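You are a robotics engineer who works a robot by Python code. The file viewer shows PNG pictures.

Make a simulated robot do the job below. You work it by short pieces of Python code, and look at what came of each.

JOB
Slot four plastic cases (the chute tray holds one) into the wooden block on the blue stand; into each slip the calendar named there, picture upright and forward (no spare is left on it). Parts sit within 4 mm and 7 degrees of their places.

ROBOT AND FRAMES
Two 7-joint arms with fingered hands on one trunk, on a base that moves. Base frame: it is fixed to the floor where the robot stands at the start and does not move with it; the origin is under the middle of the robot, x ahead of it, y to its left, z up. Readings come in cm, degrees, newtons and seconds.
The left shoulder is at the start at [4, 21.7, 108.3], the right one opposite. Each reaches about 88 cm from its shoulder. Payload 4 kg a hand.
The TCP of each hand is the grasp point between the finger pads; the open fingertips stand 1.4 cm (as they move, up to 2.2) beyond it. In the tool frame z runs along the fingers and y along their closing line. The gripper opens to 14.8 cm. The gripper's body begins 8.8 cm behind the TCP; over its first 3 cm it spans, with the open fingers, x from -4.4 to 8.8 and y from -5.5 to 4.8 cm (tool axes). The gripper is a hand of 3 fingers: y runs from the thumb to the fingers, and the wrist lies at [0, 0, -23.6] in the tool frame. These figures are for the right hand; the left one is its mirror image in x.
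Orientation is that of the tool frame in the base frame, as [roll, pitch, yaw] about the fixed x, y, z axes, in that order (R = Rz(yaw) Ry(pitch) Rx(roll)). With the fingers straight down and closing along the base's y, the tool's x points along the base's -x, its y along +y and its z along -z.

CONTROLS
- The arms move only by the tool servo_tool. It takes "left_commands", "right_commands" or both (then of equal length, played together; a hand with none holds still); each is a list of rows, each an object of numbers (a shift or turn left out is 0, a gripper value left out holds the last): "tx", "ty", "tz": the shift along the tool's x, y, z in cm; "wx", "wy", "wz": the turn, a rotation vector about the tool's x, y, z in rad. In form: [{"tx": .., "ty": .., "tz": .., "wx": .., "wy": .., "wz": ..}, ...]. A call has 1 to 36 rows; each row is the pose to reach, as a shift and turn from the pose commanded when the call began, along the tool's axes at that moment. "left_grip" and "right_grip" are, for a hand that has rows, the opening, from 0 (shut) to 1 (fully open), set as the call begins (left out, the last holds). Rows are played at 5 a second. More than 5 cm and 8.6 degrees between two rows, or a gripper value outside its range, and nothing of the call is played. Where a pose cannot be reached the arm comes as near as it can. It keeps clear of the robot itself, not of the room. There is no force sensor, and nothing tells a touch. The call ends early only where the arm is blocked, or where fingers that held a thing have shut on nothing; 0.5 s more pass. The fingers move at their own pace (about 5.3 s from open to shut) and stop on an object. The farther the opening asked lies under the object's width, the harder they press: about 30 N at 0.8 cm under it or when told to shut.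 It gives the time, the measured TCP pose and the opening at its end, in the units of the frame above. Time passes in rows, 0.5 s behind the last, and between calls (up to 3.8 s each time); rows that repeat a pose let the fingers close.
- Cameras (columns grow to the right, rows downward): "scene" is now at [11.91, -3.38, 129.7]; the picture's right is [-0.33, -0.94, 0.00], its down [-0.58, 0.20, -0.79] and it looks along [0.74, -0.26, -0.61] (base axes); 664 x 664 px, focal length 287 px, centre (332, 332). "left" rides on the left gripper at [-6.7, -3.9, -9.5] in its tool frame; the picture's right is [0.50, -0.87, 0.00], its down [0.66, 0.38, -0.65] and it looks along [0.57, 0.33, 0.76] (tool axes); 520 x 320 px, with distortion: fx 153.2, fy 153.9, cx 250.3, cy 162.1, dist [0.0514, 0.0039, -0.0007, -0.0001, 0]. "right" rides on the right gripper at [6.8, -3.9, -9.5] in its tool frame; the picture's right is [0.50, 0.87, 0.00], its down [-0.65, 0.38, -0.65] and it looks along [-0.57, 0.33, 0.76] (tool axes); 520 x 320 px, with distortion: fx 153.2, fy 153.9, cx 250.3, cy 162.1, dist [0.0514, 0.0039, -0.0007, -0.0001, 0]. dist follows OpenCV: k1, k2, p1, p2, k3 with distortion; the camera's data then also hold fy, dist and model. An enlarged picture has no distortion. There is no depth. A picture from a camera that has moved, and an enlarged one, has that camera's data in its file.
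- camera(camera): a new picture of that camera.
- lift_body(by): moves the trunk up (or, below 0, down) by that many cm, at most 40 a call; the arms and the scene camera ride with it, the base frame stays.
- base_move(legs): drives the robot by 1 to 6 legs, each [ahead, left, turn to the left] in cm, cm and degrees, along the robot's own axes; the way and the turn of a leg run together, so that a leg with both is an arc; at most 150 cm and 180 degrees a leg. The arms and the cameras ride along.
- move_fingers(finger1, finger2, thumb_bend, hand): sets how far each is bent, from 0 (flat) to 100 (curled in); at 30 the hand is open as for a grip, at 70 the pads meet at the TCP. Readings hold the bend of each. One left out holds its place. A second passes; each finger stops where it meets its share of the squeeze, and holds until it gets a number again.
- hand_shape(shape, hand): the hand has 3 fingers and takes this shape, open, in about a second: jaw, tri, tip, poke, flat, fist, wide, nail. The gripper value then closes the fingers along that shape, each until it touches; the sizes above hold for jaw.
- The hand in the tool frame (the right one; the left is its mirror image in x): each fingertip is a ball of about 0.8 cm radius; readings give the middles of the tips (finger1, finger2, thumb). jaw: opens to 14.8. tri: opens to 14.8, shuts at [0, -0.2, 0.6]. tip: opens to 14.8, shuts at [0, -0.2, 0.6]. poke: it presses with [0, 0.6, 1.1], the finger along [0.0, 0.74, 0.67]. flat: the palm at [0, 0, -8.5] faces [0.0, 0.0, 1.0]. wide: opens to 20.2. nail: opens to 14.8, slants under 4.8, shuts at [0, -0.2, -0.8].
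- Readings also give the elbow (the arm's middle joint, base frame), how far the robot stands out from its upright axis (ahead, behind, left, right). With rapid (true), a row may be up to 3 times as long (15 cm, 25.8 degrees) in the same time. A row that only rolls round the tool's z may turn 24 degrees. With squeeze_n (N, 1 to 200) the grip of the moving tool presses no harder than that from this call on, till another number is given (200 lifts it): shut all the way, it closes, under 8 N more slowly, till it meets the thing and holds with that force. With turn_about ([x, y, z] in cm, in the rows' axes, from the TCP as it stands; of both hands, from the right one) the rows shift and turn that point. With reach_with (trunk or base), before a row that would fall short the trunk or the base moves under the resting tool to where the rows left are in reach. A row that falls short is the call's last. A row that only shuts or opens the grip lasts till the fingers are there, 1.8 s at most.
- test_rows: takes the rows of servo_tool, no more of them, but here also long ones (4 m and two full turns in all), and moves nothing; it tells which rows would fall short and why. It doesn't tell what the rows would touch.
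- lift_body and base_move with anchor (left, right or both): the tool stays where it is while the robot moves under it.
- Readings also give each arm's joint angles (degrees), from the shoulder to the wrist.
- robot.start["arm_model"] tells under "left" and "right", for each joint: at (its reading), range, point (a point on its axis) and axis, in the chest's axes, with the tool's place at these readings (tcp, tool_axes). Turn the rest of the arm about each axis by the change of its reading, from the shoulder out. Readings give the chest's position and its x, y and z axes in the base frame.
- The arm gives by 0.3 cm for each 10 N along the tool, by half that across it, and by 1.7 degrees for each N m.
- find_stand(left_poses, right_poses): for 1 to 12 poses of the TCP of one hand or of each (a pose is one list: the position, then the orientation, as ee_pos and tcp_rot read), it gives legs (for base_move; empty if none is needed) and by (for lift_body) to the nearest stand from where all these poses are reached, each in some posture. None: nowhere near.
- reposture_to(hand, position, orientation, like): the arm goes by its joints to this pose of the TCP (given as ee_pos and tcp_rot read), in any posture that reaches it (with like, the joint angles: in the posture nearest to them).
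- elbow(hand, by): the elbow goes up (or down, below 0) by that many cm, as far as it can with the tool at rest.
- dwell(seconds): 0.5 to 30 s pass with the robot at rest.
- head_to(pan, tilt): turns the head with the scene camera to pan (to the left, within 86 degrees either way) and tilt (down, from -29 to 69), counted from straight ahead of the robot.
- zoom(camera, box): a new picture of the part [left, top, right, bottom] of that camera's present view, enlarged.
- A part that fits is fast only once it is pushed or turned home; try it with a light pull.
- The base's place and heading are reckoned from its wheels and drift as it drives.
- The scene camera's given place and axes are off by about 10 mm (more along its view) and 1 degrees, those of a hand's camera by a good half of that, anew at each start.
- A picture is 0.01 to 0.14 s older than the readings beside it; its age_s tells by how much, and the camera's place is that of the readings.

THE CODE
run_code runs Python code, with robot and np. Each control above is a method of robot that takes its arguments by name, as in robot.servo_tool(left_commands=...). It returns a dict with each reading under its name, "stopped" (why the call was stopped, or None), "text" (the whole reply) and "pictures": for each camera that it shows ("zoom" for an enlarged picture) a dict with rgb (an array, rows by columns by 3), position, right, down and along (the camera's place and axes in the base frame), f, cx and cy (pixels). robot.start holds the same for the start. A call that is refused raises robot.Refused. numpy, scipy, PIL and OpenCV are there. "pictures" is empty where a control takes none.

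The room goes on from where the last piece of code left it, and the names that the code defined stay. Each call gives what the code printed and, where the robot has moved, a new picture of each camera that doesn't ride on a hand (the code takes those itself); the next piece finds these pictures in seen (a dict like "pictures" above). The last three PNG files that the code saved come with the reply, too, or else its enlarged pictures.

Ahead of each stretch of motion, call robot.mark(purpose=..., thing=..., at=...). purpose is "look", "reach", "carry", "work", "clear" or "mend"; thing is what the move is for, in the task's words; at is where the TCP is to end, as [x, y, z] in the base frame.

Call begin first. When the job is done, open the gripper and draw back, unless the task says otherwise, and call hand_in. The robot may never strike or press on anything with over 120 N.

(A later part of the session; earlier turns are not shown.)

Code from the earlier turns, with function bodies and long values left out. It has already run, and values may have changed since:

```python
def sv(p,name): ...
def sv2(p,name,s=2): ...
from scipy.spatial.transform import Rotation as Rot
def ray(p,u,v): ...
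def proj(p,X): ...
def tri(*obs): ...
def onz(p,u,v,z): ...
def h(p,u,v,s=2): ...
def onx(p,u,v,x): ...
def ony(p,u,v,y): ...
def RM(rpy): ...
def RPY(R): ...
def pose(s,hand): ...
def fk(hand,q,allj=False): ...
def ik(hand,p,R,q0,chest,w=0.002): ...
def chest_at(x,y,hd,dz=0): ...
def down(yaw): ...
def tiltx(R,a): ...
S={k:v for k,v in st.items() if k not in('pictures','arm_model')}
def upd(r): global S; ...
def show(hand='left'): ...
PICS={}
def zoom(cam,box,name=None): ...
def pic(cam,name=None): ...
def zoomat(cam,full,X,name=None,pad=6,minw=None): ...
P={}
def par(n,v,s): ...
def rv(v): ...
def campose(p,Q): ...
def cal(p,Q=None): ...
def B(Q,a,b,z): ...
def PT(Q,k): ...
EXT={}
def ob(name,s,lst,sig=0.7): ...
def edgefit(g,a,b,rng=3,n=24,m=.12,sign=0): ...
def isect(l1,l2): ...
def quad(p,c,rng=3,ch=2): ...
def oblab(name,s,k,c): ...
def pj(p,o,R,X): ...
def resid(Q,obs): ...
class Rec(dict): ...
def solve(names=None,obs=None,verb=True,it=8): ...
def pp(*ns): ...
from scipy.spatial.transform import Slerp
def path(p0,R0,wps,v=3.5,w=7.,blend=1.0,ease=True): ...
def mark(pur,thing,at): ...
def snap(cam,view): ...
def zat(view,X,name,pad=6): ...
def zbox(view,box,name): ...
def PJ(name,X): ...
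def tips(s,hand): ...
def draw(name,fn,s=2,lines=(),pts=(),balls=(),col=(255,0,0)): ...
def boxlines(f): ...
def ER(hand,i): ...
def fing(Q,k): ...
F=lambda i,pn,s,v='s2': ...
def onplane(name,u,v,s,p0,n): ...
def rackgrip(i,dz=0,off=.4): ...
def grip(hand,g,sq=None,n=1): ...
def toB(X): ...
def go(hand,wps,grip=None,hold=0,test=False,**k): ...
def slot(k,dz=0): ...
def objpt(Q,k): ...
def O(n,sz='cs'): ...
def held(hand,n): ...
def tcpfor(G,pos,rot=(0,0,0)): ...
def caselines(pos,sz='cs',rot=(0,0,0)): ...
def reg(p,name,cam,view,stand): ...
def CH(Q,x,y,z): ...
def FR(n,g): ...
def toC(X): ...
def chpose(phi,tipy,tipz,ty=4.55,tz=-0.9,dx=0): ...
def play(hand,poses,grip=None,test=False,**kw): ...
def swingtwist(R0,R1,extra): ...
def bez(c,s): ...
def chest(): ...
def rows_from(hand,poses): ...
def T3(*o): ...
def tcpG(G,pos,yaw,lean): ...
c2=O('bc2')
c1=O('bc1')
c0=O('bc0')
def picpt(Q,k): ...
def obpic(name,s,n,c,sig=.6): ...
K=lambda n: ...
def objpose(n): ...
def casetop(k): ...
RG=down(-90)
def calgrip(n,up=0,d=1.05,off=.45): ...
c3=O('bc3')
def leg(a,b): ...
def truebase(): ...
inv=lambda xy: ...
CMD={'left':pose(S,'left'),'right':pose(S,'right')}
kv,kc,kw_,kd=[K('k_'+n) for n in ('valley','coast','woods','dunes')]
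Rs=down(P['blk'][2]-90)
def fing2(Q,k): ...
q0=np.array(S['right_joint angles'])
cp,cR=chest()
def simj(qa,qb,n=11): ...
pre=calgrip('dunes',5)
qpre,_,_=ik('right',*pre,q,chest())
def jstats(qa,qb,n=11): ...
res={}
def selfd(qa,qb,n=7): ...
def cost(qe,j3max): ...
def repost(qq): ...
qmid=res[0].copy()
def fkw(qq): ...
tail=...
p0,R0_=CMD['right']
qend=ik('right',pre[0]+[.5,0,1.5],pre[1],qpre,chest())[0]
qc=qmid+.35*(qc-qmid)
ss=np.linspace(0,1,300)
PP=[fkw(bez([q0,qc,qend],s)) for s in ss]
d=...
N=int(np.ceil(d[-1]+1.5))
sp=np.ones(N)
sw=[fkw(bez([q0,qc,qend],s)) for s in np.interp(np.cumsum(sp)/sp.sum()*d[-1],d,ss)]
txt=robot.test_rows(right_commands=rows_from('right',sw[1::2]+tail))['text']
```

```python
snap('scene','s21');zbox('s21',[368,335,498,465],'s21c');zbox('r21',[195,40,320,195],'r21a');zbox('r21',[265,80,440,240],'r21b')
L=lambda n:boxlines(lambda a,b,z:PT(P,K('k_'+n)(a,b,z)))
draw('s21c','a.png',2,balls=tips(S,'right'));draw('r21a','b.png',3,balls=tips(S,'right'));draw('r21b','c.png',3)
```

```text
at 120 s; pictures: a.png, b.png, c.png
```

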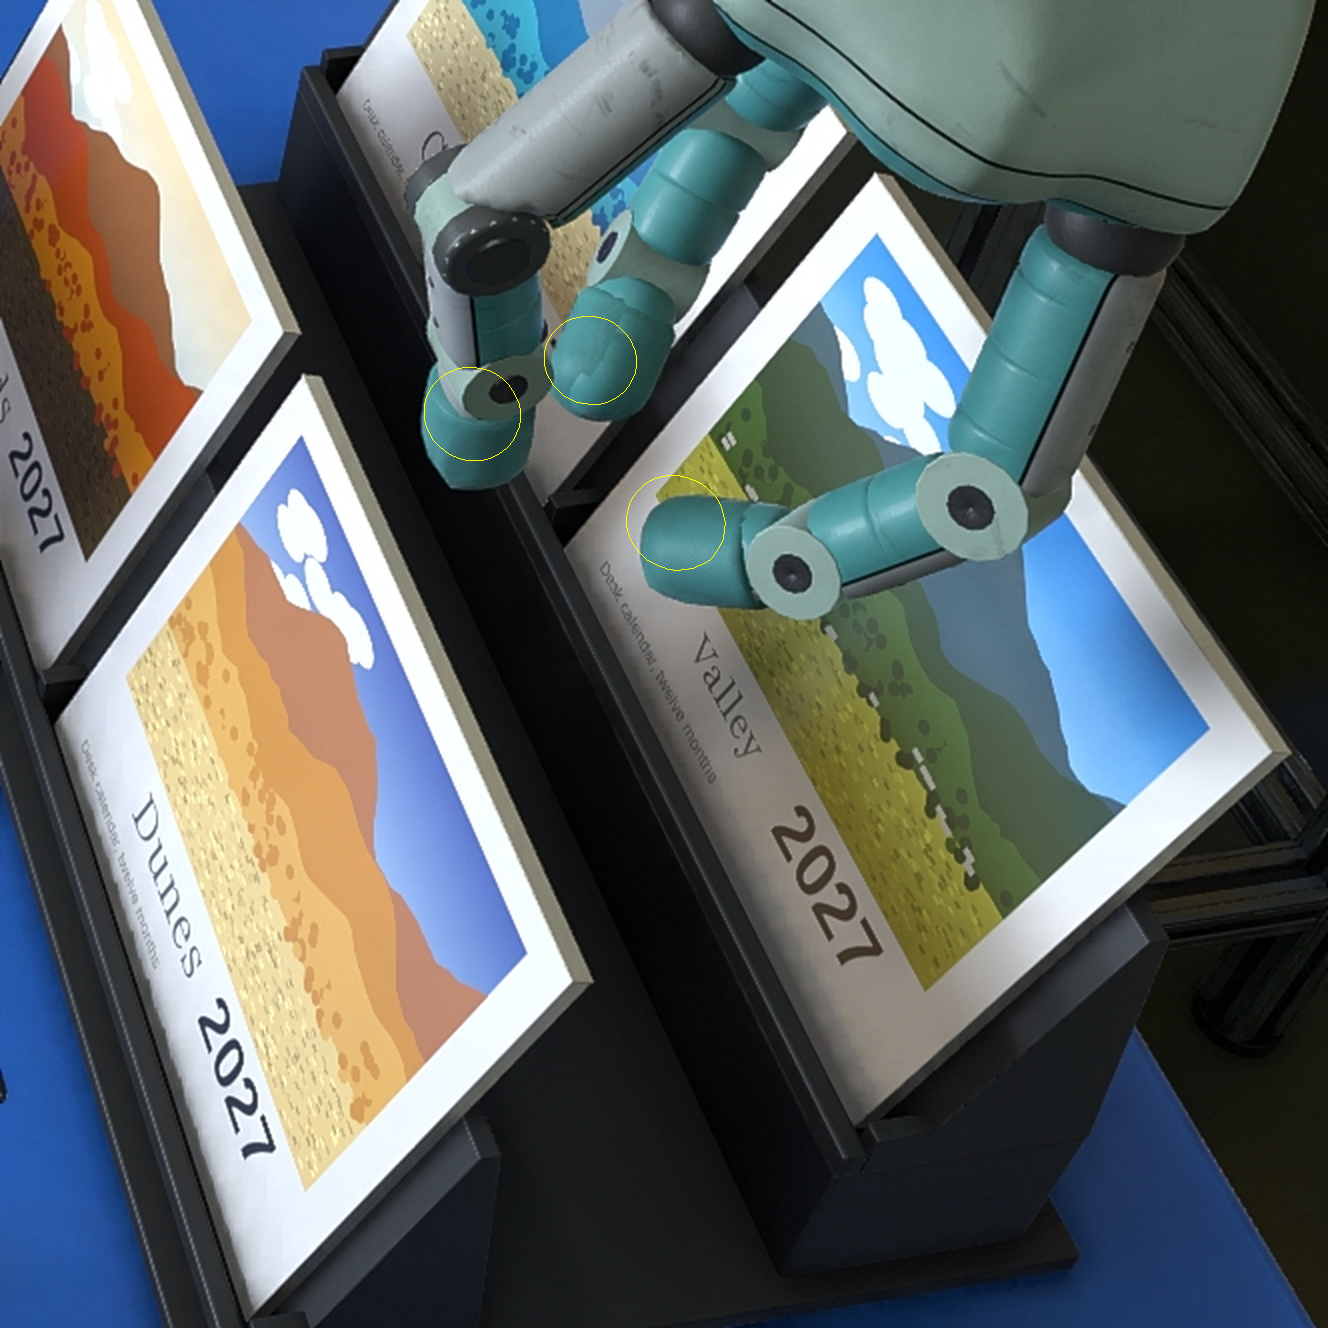

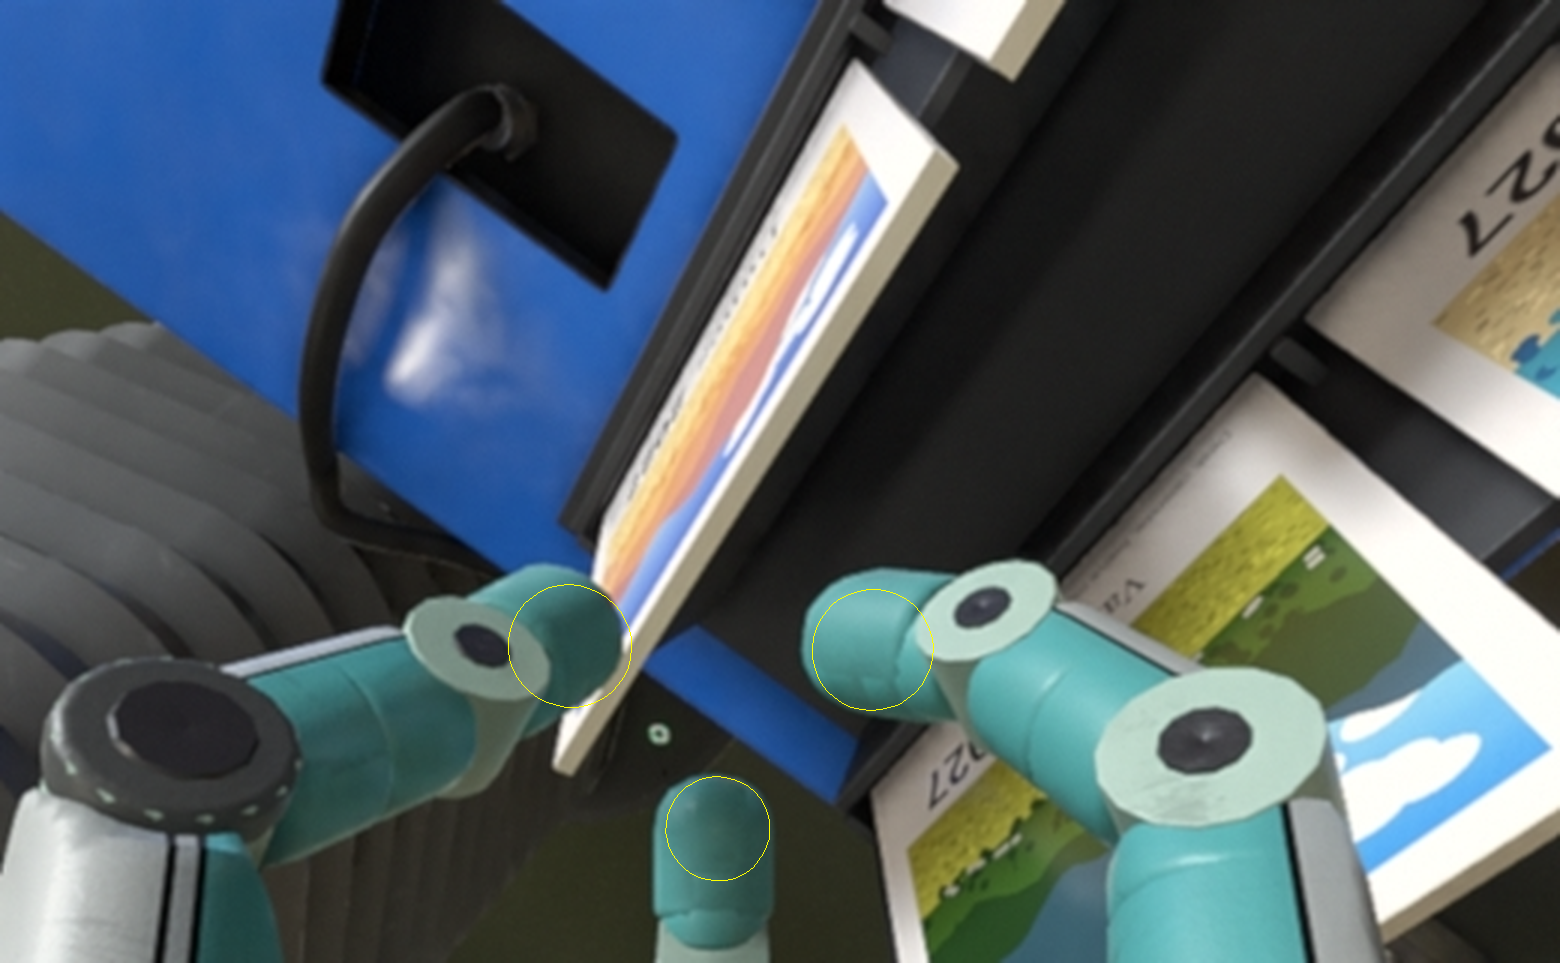

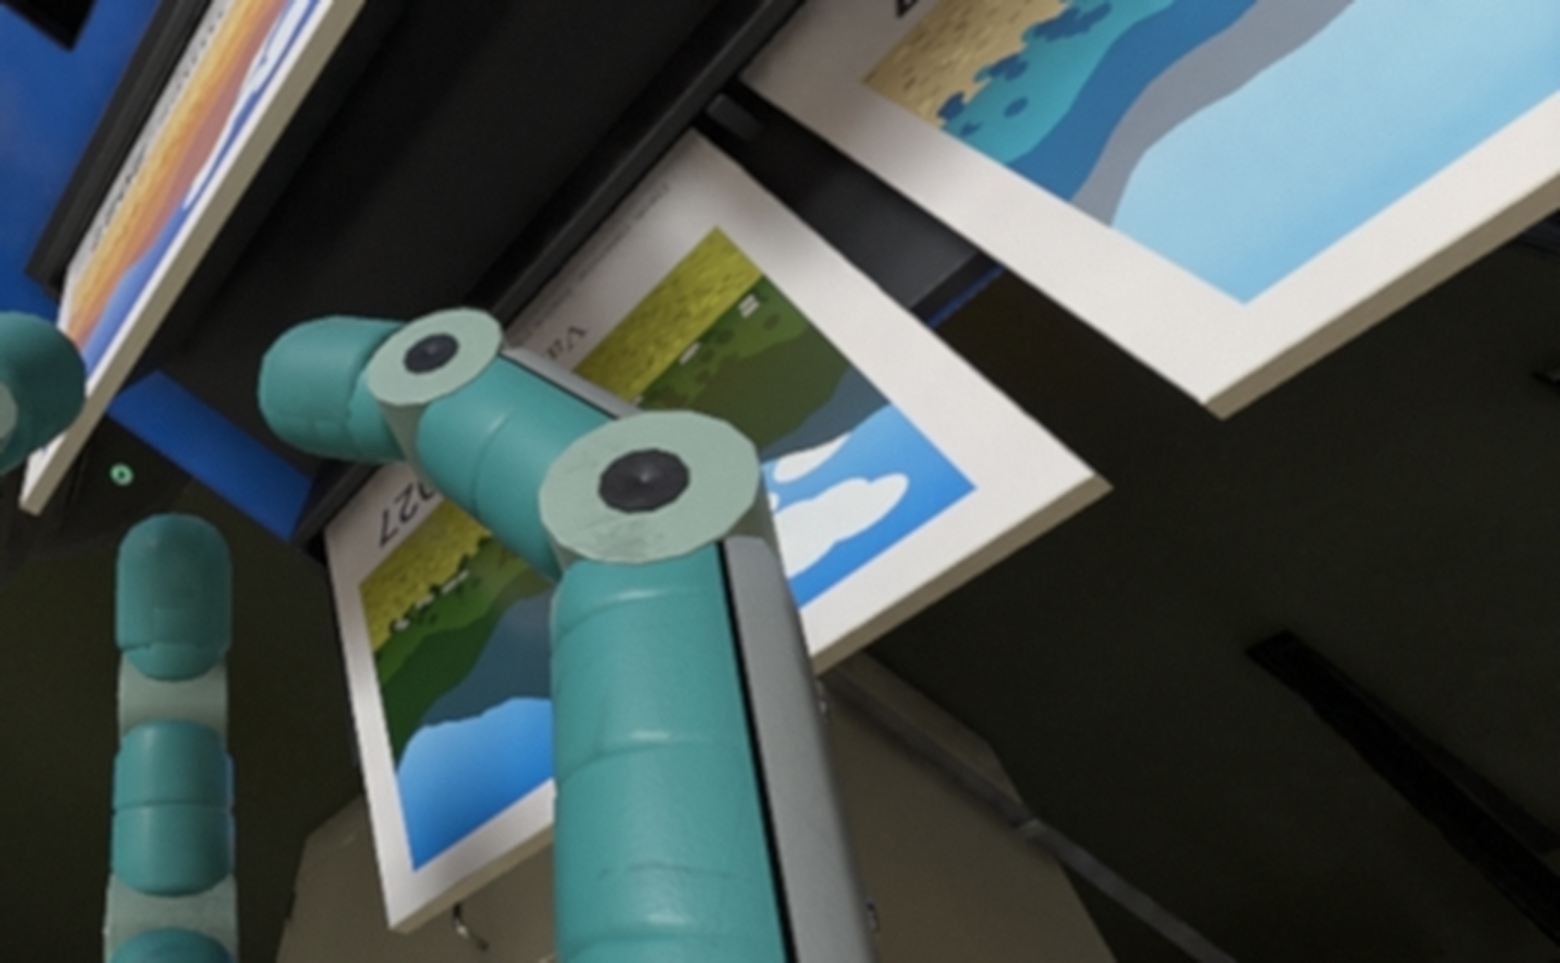

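```python
par('tcp21',[0,0,0],.25)
EXT['f3']=lambda Q,k:fing(Q,('f',k[1],k[2],k[3],None,0))+Q[k[4]]
F=lambda i:('f3','s21','right',i,'tcp21')
ob('s21c',2,[(F(2),478,436),(F(0),601,370),(F(1),690,548)],3);ob('r21a',3,[(F(2),553,634),(F(0),872,640),(F(1),714,832)],2.5)
obpic('s21c',2,'k_dunes',[(301,434),(528,953),(306,1191),(126,677)]);obpic('s21c',2,'k_valley',[(876,232),(1210,728),(926,992),(654,490)])
ob('s21c',2,[(kd(-1,1,1),303,374),(kd(1,1,1),321,376),(kd(-1,-1,1),571,981),(kd(1,-1,1),595,982),(kw_(-1,-1,1),282,331),(kw_(1,-1,1),301,333),(kv(-1,1,1),875,172),(kv(1,1,1),892,174),(kv(-1,-1,1),1271,753),(kv(1,-1,1),1290,755)])
obpic('r21a',3,'k_dunes',[(889,202),None,None,(845,121)],1)
ob('r21a',3,[(kd(-1,1,1),939,145),(kd(1,1,1),961,166),(kd(-1,-1,1),553,765),(kd(1,-1,1),571,778),(kw_(1,-1,1),1014,82),(kw_(-1,-1,1),988,64)],.8)
obpic('r21b',3,'k_valley',[(977,488),(415,873),(358,586),(715,224)],.8);obpic('r21b',3,'k_coast',[None,(1246,307),(860,78),None],.8)
ob('r21b',3,[(kv(-1,1,1),1094,473),(kv(1,1,1),1115,488),(kv(-1,-1,1),392,927),(kc(-1,-1,1),1204,405),(kc(1,-1,1),1225,421)],.8)
solve();pp('cam_scene','cam_right','blk','zt','ks','tcp21','v_r21','v_s21','k_dunes')
def mount(hand):
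    o=[];w=[]
    for n,p in PICS.items():
        if p['cam']==hand and p.get('view')==n and 'S' in p:
            t,R=pose(p['S'],hand);campose(p,P);o.append(R.T@(p['position']-t));w.append(R.T@p['_R'])
    return np.mean(o,0),Rot.from_matrix(w).mean().as_matrix()
print(mount('right'))
Rm=np.array([[0.5,0.866,0],[-0.655,0.378,-0.655],[-0.567,0.327,0.756]]).T;U,_,Vt=np.linalg.svd(Rm);MOUNT=(np.array([6.75,-3.9,-9.5]),U@Vt)
def truetcp(view):
    o,R=campose(PICS[view],P);c=P['cam_right'];R=R@rv(c[3:]).T;o=o-R@c[:3];Rt=R@MOUNT[1].T;return o-Rt@MOUNT[0],Rt
t=truetcp('r21');print('by camera',t[0],RPY(t[1]),'by tips',pose(S,'right')[0]+P['tcp21'],'cmd',CMD['right'][0],RPY(CMD['right'][1]))
```

```text
rms 0.97 n 653
  out ('s19h', ('step', 3, -1)) [-3.48 -2.43]
  out ('l15cal', ('pic', 'k_dunes', 'BR')) [-2.81  2.26]
  out ('l15a', ('o', 'h15', 'cs', -1, 1, 0)) [-1.55 -3.02]
  out ('s2ch', ('ch', -1, -1, 0)) [-2.4  2.2]
cam_scene [ 0.4  -0.1   1.25 -0.43 -0.27 -0.6 ] +- [0.05 0.05 0.07 0.04 0.05 0.05]
cam_right [ 0.18  0.   -0.95  0.51  0.58 -0.25] +- [0.06 0.07 0.07 0.07 0.07 0.07]
blk [ 70.56 -32.42 -12.23] +- [0.06 0.06 0.07]
zt [72.05] +- [0.06]
ks [13.63  0.45 11.65] +- [0.02 0.01 0.04]
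tcp21 [-0.04 -0.11 -0.06] +- [0.06 0.06 0.09]
v_r21 [-0.01  0.02  0.05 -0.04  0.03 -0.03] +- [0.06 0.06 0.06 0.08 0.09 0.08]
v_s21 [-0.03 -0.08  0.11  0.02 -0.06 -0.05] +- [0.06 0.06 0.05 0.06 0.06 0.07]
k_dunes [ 28.27 -18.51   0.75  -1.52  20.04   8.16] +- [0.04 0.03 0.05 0.07 0.11 0.07]
(array([ 6.68, -3.96, -9.46]), array([[ 0.5 , -0.66, -0.57],
       [ 0.87,  0.38,  0.33],
       [ 0.  , -0.65,  0.76]]))
by camera [100.33 -56.81  89.46] [-159.91    0.18   85.77] by tips [100.36 -56.75  89.49] cmd [100.75 -56.91  89.34] [-160.04    0.08   86.  ]
at 120 s; pictures: none, as the robot has not moved
```

```python
CMD['right']=(np.array([100.35,-56.78,89.47]),RM([-159.88,.2,85.8]))
def calgrip(n,up=0,d=1.15,off=.38):
    po,Ro=objpose('k_'+n);return po+Ro@[off,0,P['ks'][2]-d+.55+up],Ro@RG
go('right',[calgrip('dunes',3),calgrip('dunes')],v=1.6)
grip('right',0,8)
snap('right','r22');snap('scene','s22');zbox('s22',[368,355,478,465],'s22c');zbox('r22',[195,40,340,215],'r22a')
draw('s22c','a.png',2,lines=L('dunes'));draw('r22a','b.png',3,lines=L('dunes'))
```

```text
6 rows; at [ 98.78 -56.84  83.05] [-159.9, -0.1, 86.3] err [ 0.37 -0.06 -0.  ] [0.18 0.01 0.27] w 2.94 [[1.91, 1.21, 0.63], [-1.95, 1.06, 0.57], [0.0, -2.29, 0.56]]
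t 123.3 w 0.61 [71.0, 71.0, 66.0] [[0.59, 0.19, 0.54], [-0.56, 0.27, 0.6], [-0.03, -1.4, 0.52]] [98.74, -56.65, 83.02] [-159.9, -0.1, 86.3]
at 123 s; pictures: scene, a.png, b.png
```

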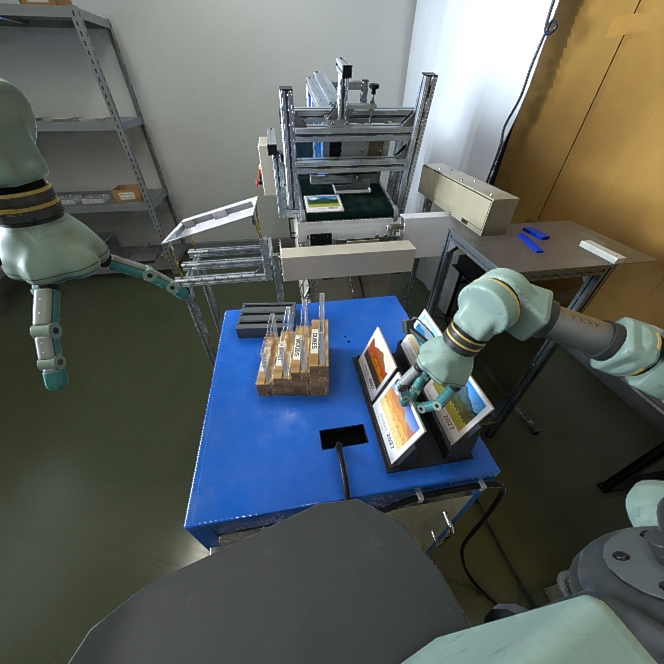

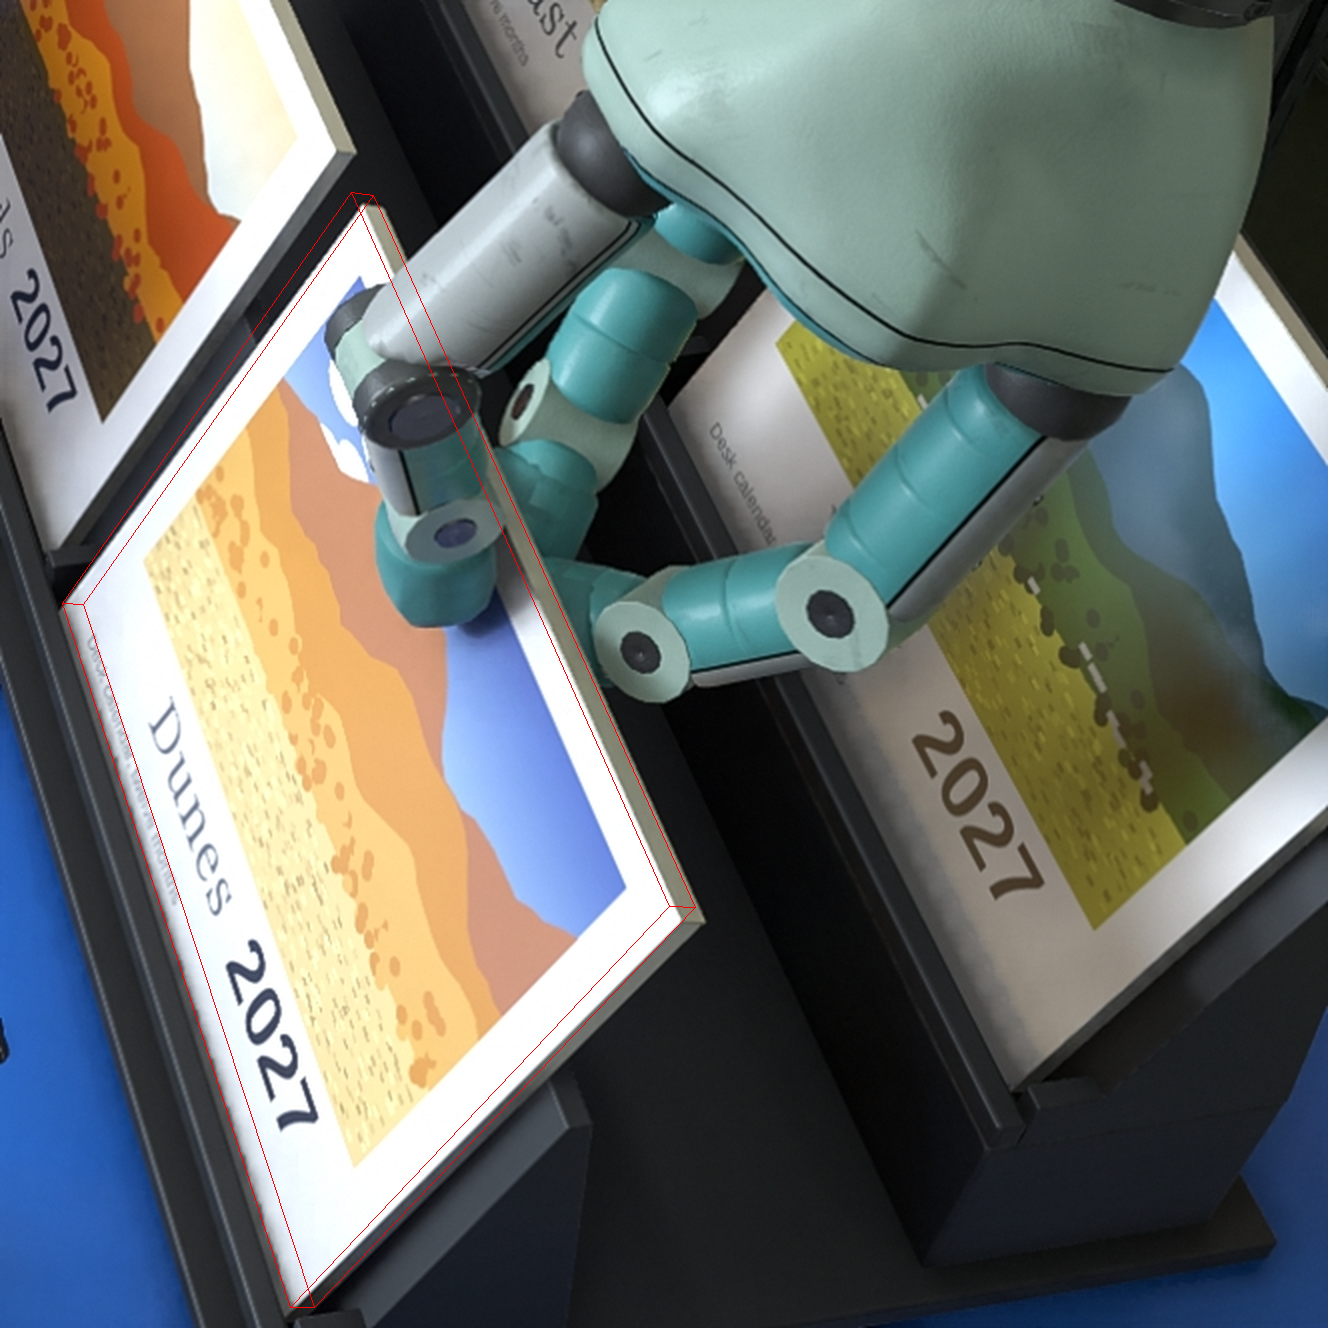

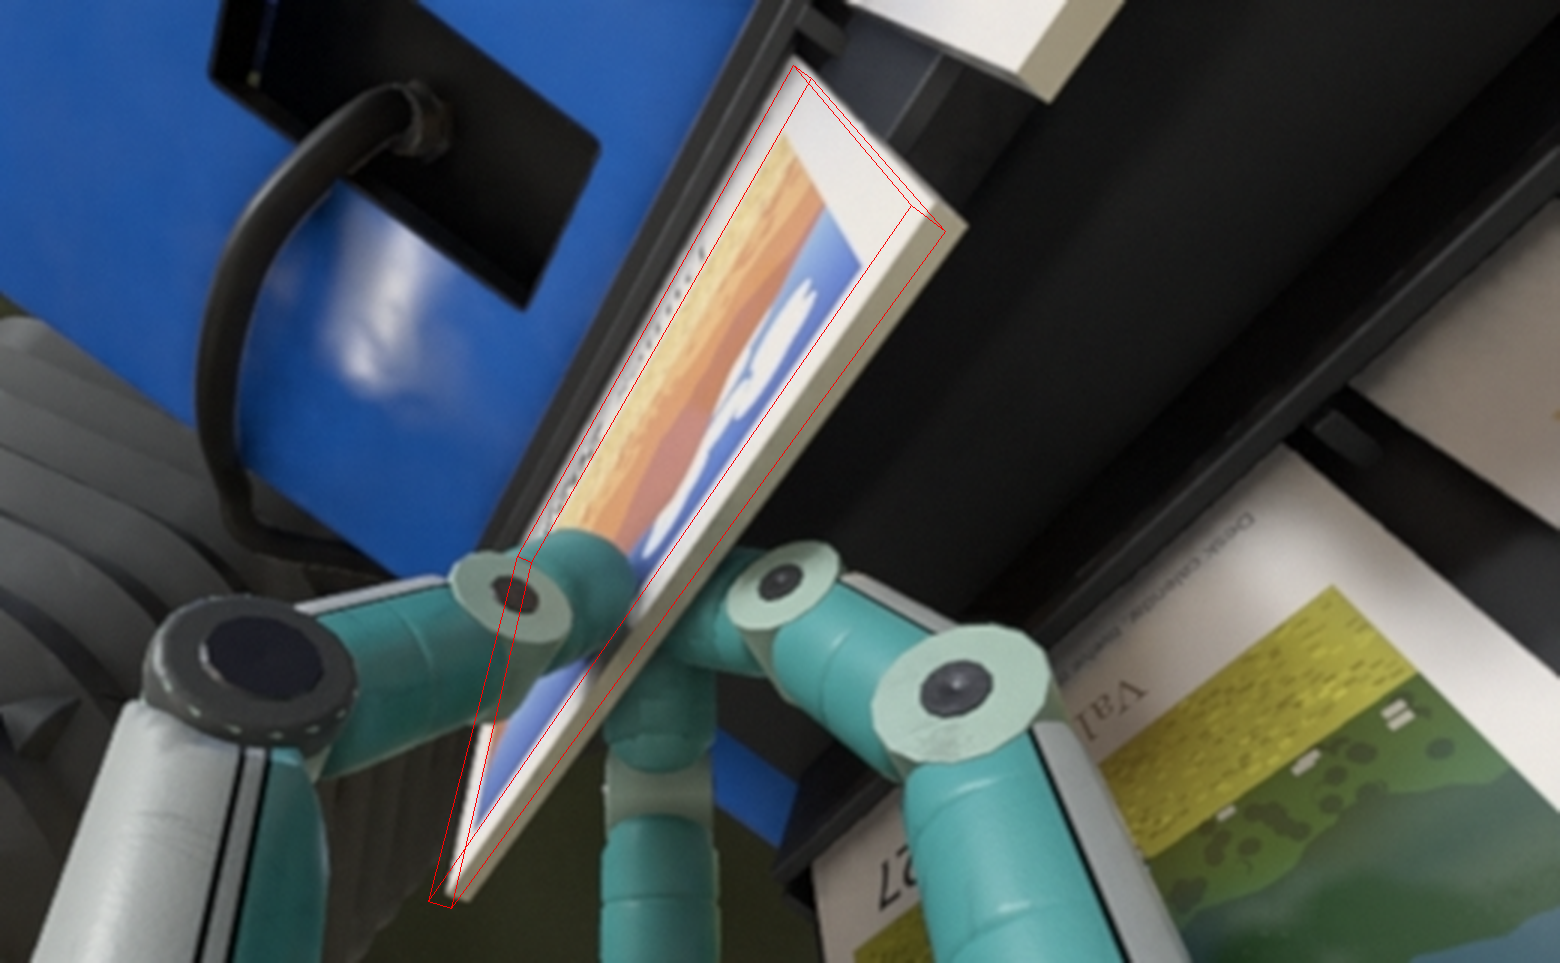

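```python
def mouth(k,dz=0):
    po,Ro=objpose('bc%d'%k);return po+Ro@[0,0,P['cs'][2]+dz]
def carry(n,k,gap=1.6,tilt=0,off=.5,hold=1):
    p0,R0_=CMD['right'];po,Ro=objpose('k_'+n);Rt=down(P['blk'][2]+P['bc%d'%k][5]-90)@rv([tilt,0,0])
    t1=mouth(k,gap+11.05)+Rs[:,1]*off
    top=max(mouth(3)[2]+11.05+2.2,t1[2]+2.5)
    w1=(p0+Ro@[-.35,0,4],R0_);mid=Slerp([0,1],Rot.from_matrix([R0_,Rt]))(.7).as_matrix()
    w2=(np.r_[(w1[0]*.8+t1*.2)[:2],top],mid)
    mark('carry',n.capitalize()+' calendar to its case',mouth(k,.6))
    return go('right',[w1,w2,(np.r_[t1[:2],top],Rt),(t1,Rt)],v=2.4,w=5,hold=hold)
def look3(i,k):
    for c_ in ('scene','right','left'): snap(c_,c_[0]+str(i))
    m=mouth(k);Rb=rv([0,0,P['blk'][2]])
    zat('s%d'%i,[m+Rb@[0,7.5,13.5],m+Rb@[-3,-8,-2],m+Rb@[3,-8,-2]],'s%dh'%i,2)
    zbox('r%d'%i,[205,45,305,175],'r%da'%i)
    zat('l%d'%i,[m+Rb@[0,8,5],m+Rb@[0,-8,5],m+Rb@[-2,8,-3],m+Rb@[-2,-8,-3]],'l%da'%i,2)
    draw('s%dh'%i,'a.png',2);draw('r%da'%i,'b.png',3);draw('l%da'%i,'c.png',3)
carry('dunes',3);show('right');look3(23,3)
```

```text
23 rows; at [ 86.15 -35.96 103.83] [180.0, -0.2, 77.9] err [ 0.11 -0.14 -0.  ] [ 0.2  -0.04  0.13] w 0.59 [[0.59, 0.19, 0.54], [-0.56, 0.27, 0.6], [-0.03, -1.4, 0.52]]
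{'t': 128.2, 'right_ee_pos': [86.15, -35.96, 103.83], 'right_tcp_rot': [180.0, -0.2, 77.9], 'right_grip_width': 0.59, 'right_shape': 'jaw', 'right_bend': [71.0, 71.0, 66.0], 'right_fingertips': [[0.59, 0.19, 0.54], [-0.56, 0.27, 0.6], [-0.03, -1.4, 0.52]], 'right_joint angles': [109.2, 29.2, -88.8, 64.0, -130.2, 135.4, -81.8], 'right_elbow': [103.4, -57.2, 119.32], 'robot x, y, heading': [73.06, -98.55, 100.3], 'chest position': [73.32, -97.8, 108.19], "right joints allow a turn about the tool's z of": [270.0, -90.0]}
at 128 s; pictures: scene, a.png, b.png, c.png
```

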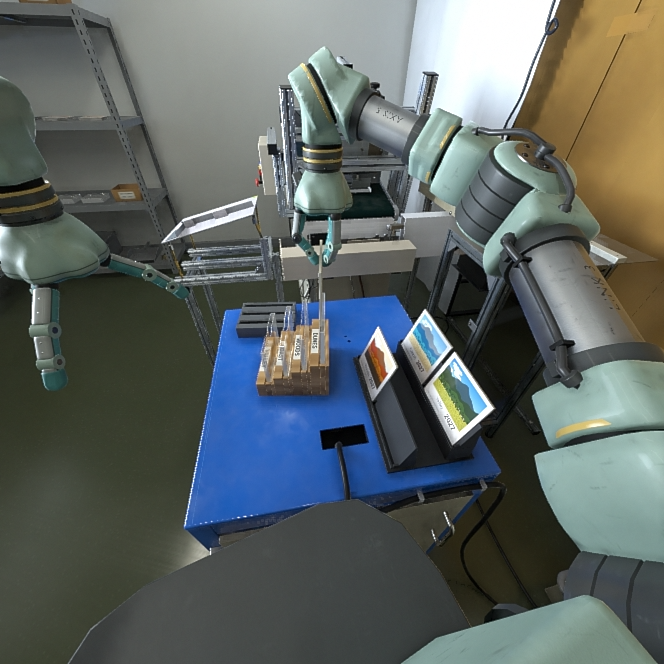

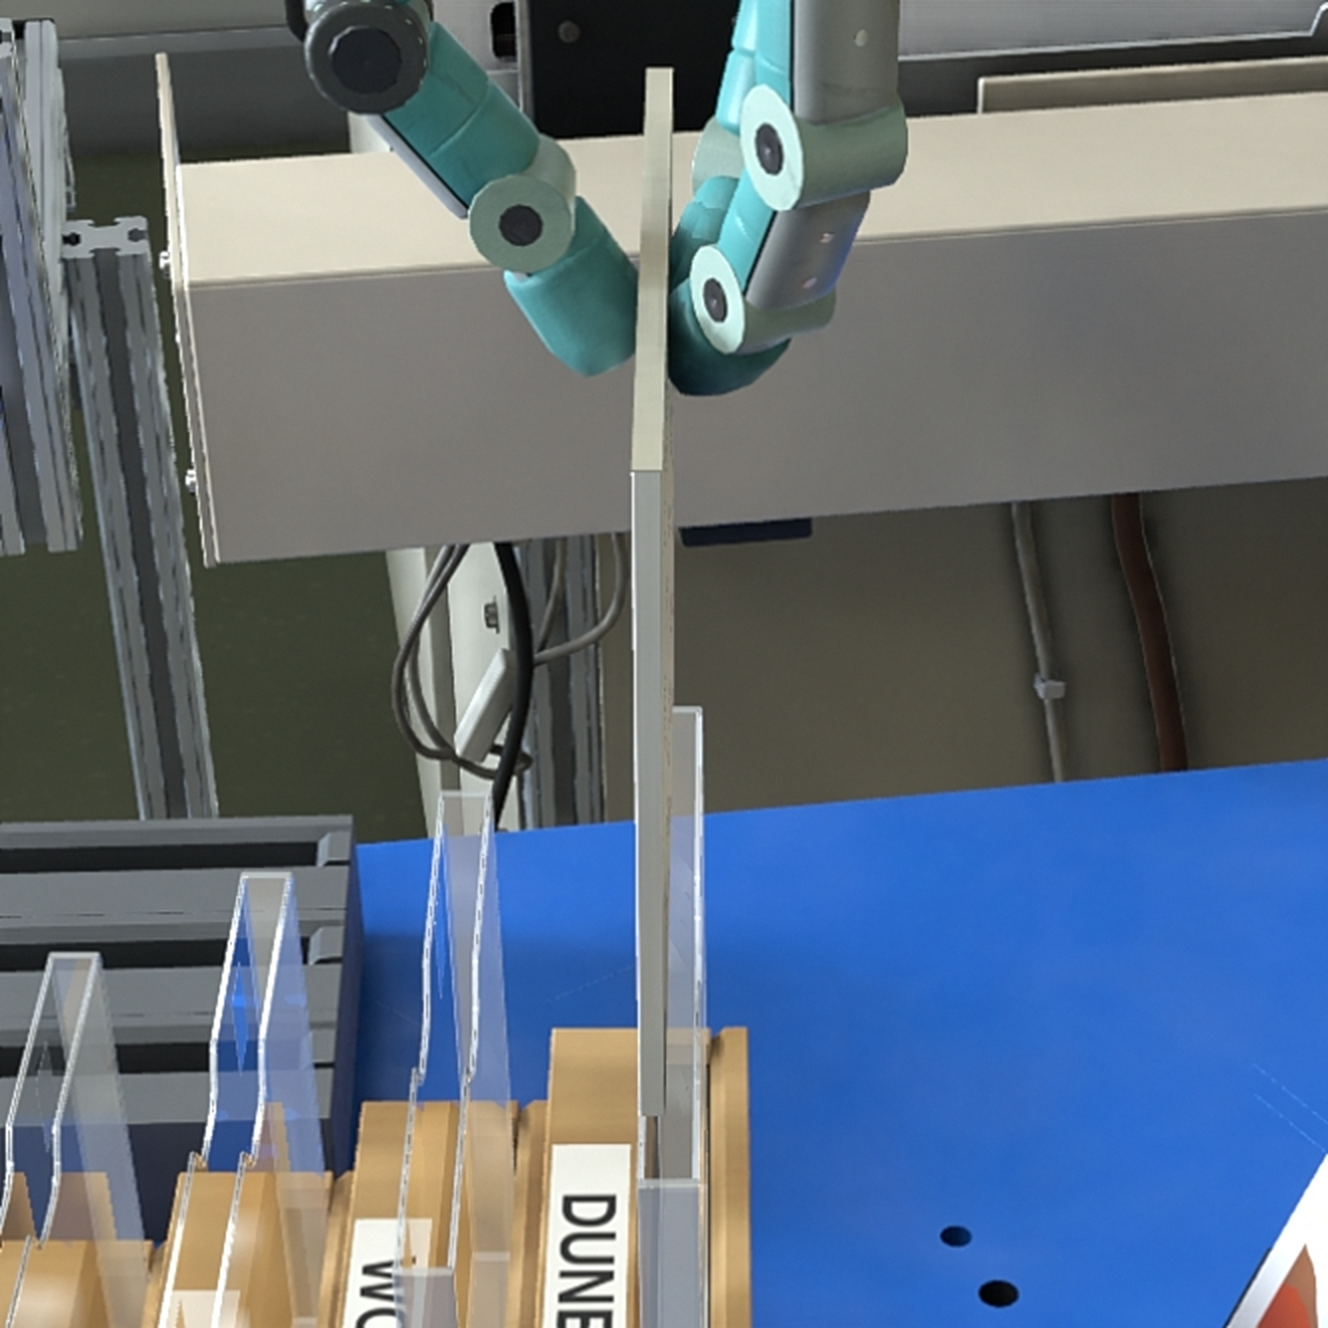

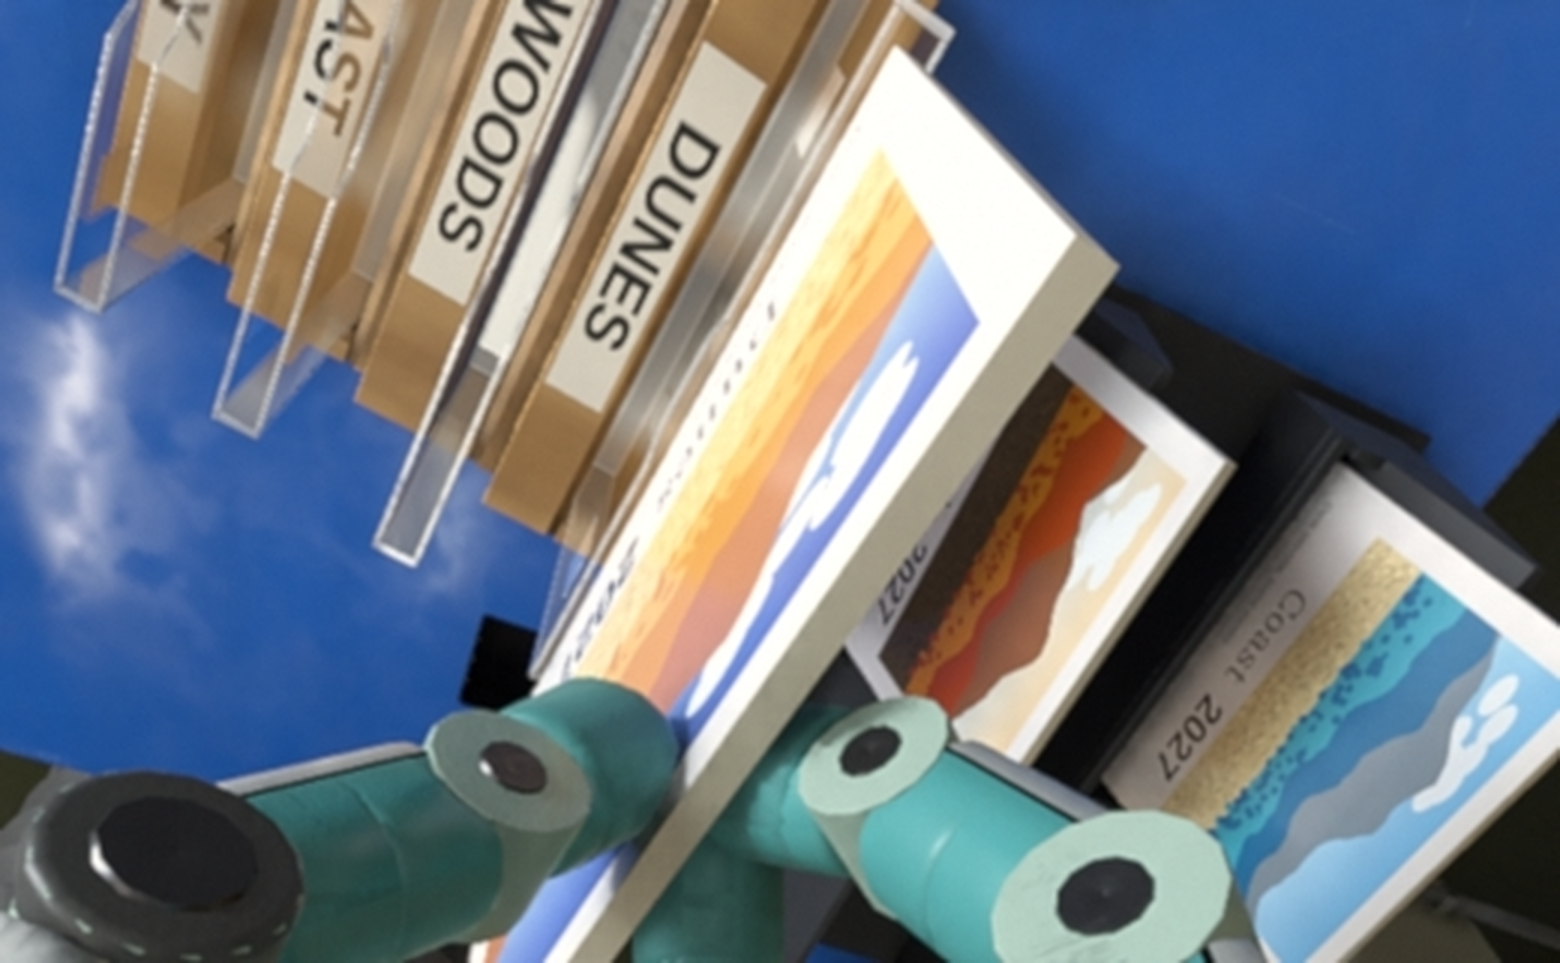

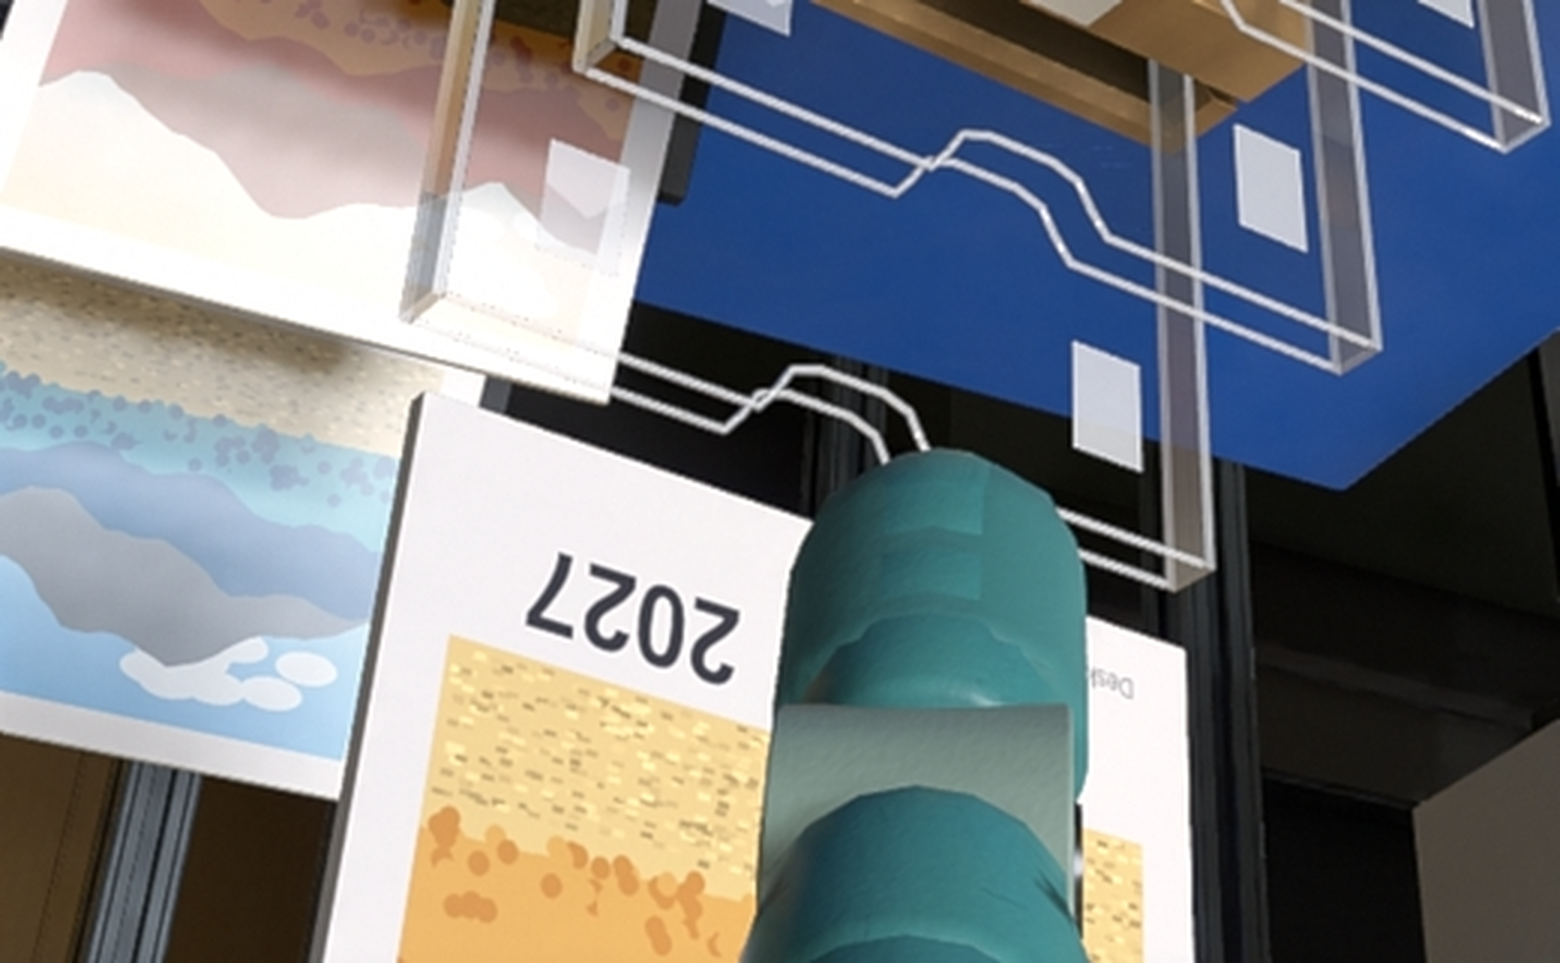

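```python
def newheld(n,k,gap=1.6): par(n,[*toB(mouth(k,gap)),0,0,0],[1,1,1,5,5,5]);return K(n)
c=newheld('h23',3)
ob('s23h',2,[(c(-1,1,1),646,68),(c(1,1,1),673,68),(c(-1,-1,1),631,471),(c(1,-1,1),662,471),(c(-1,-1,0),638,1116),(c(1,-1,0),665,1116),(c3(1,1,1),703,706),(c3(-1,-1,1),637,1186),(c3(1,-1,1),700,1185),(c2(-1,1,1),441,791),(c2(1,1,1),494,790),(c1(-1,1,1),242,873),(c1(1,1,1),292,872),(c0(-1,1,1),50,953),(c0(1,1,1),102,952),(('step',3,1),552,1029),(('back',1),747,1027)])
oblab('r23a',3,3,[767,85,600,413,545,381,707,41])
ob('r23a',3,[(c(-1,1,0),893,44),(c(-1,1,1),1078,235),(c(1,1,1),1122,267),(('line',c(-1,1,0),c(-1,-1,0)),545,673),(c3(1,1,1),957,31),(c2(-1,-1,1),372,546),(c2(1,-1,1),416,569),(c1(-1,-1,1),212,416),(c1(1,-1,1),258,440),(c0(-1,-1,1),53,290),(c0(1,-1,1),101,315),(('step',3,-1),484,500),(kw_(1,1,1),1238,467)],.8)
obpic('r23a',3,'h23',[(980,322),None,None,(882,145)],1)
ob('l23a',3,[(c(-1,-1,0),426,392),(c(-1,1,0),1186,652),(c3(-1,1,1),1217,570),(c3(1,1,1),1173,593),(c3(1,-1,1),399,318),(c2(-1,1,1),1383,349),(c2(1,1,1),1338,376),(c2(1,-1,1),572,68),(c1(-1,1,1),1551,124),(c1(1,1,1),1505,154),(kw_(-1,1,1),609,403)],.8);obpic('l23a',3,'h23',[None,None,(451,633),(1143,844)],.8)
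solve();pp('cam_right','ks','cs','h23','bc3','v_r23','v_s23','v_l23')
def rel(n,k):
    po,Ro=objpose('bc%d'%k);m=mouth(k);ph,Rh=objpose(n)
    print('foot rel. mouth',Ro.T@(ph-m),'rot',np.degrees(Rot.from_matrix(Ro.T@Rh).as_rotvec()),'ends',[Ro.T@(ph+s*Rh[:,1]*P['ks'][0]/2-m) for s in(1,-1)])
rel('h23',3)
```

```text
rms 0.96 n 702
  out ('s19h', ('step', 3, -1)) [-3.52 -2.38]
  out ('l15cal', ('pic', 'k_dunes', 'BR')) [-2.78  2.21]
  out ('l15a', ('o', 'h15', 'cs', -1, 1, 0)) [-1.56 -3.04]
  out ('s2ch', ('ch', -1, -1, 0)) [-2.39  2.21]
cam_right [ 0.14  0.03 -0.87  0.53  0.63 -0.23] +- [0.05 0.06 0.06 0.06 0.06 0.06]
ks [13.63  0.44 11.74] +- [0.02 0.01 0.02]
cs [14.35  1.02 12.37] +- [0.01 0.   0.02]
h23 [15.12 -0.24 20.54  0.21  0.76 -0.1 ] +- [0.02 0.02 0.03 0.08 0.1  0.09]
bc3 [15.36 -0.01  6.76  0.07 -0.01 -0.03] +- [0.11 0.02 0.02 0.06 0.5  0.07]
v_r23 [-0.04  0.08  0.09 -0.05  0.06  0.  ] +- [0.05 0.05 0.05 0.07 0.07 0.07]
v_s23 [-0.03 -0.08  0.11  0.03 -0.06 -0.04] +- [0.05 0.05 0.06 0.05 0.05 0.07]
v_l23 [-0.08 -0.01 -0.03  0.02 -0.07  0.03] +- [0.06 0.05 0.06 0.07 0.07 0.07]
foot rel. mouth [-0.24 -0.22  1.42] rot [ 0.14  0.77 -0.07] ends [array([-0.23,  6.6 ,  1.43]), array([-0.25, -7.03,  1.4 ])]
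at 128 s; pictures: none, as the robot has not moved
```

```python
def overmouth(G,k,dz,da=0,db=0,rot=(0,0,0)):
    po,Ro=objpose('bc%d'%k);R=Ro@rv(rot);return mouth(k,dz)+Ro@[da,db,0]+R@G[0],R@G[1]
G=held('right','h23')
go('right',[overmouth(G,3,.35)],v=.45)
def look2(i,k):
    for c_ in ('scene','right','left'): snap(c_,c_[0]+str(i))
    m=mouth(k);Rb=rv([0,0,P['blk'][2]])
    zat('s%d'%i,[m+Rb@[0,7.5,12.5],m+Rb@[-3,-8,-1.5],m+Rb@[3,-8,-1.5]],'s%dh'%i,2)
    zbox('r%d'%i,[220,42,300,142],'r%da'%i)
    zat('l%d'%i,[m+Rb@[0,8,4],m+Rb@[0,-8,4],m+Rb@[-2,8,-3],m+Rb@[-2,-8,-3]],'l%da'%i,2)
    draw('s%dh'%i,'a.png',2);draw('r%da'%i,'b.png',3);draw('l%da'%i,'c.png',3)
look2(24,3)
```

```text
5 rows; at [ 86.29 -35.81 102.76] [179.1, -0.1, 77.8] err [ 0.11 -0.21 -0.02] [ 0.21 -0.18 -0.03] w 0.59 [[0.59, 0.19, 0.54], [-0.56, 0.27, 0.6], [-0.03, -1.4, 0.52]]
at 130 s; pictures: scene, a.png, b.png, c.png
```

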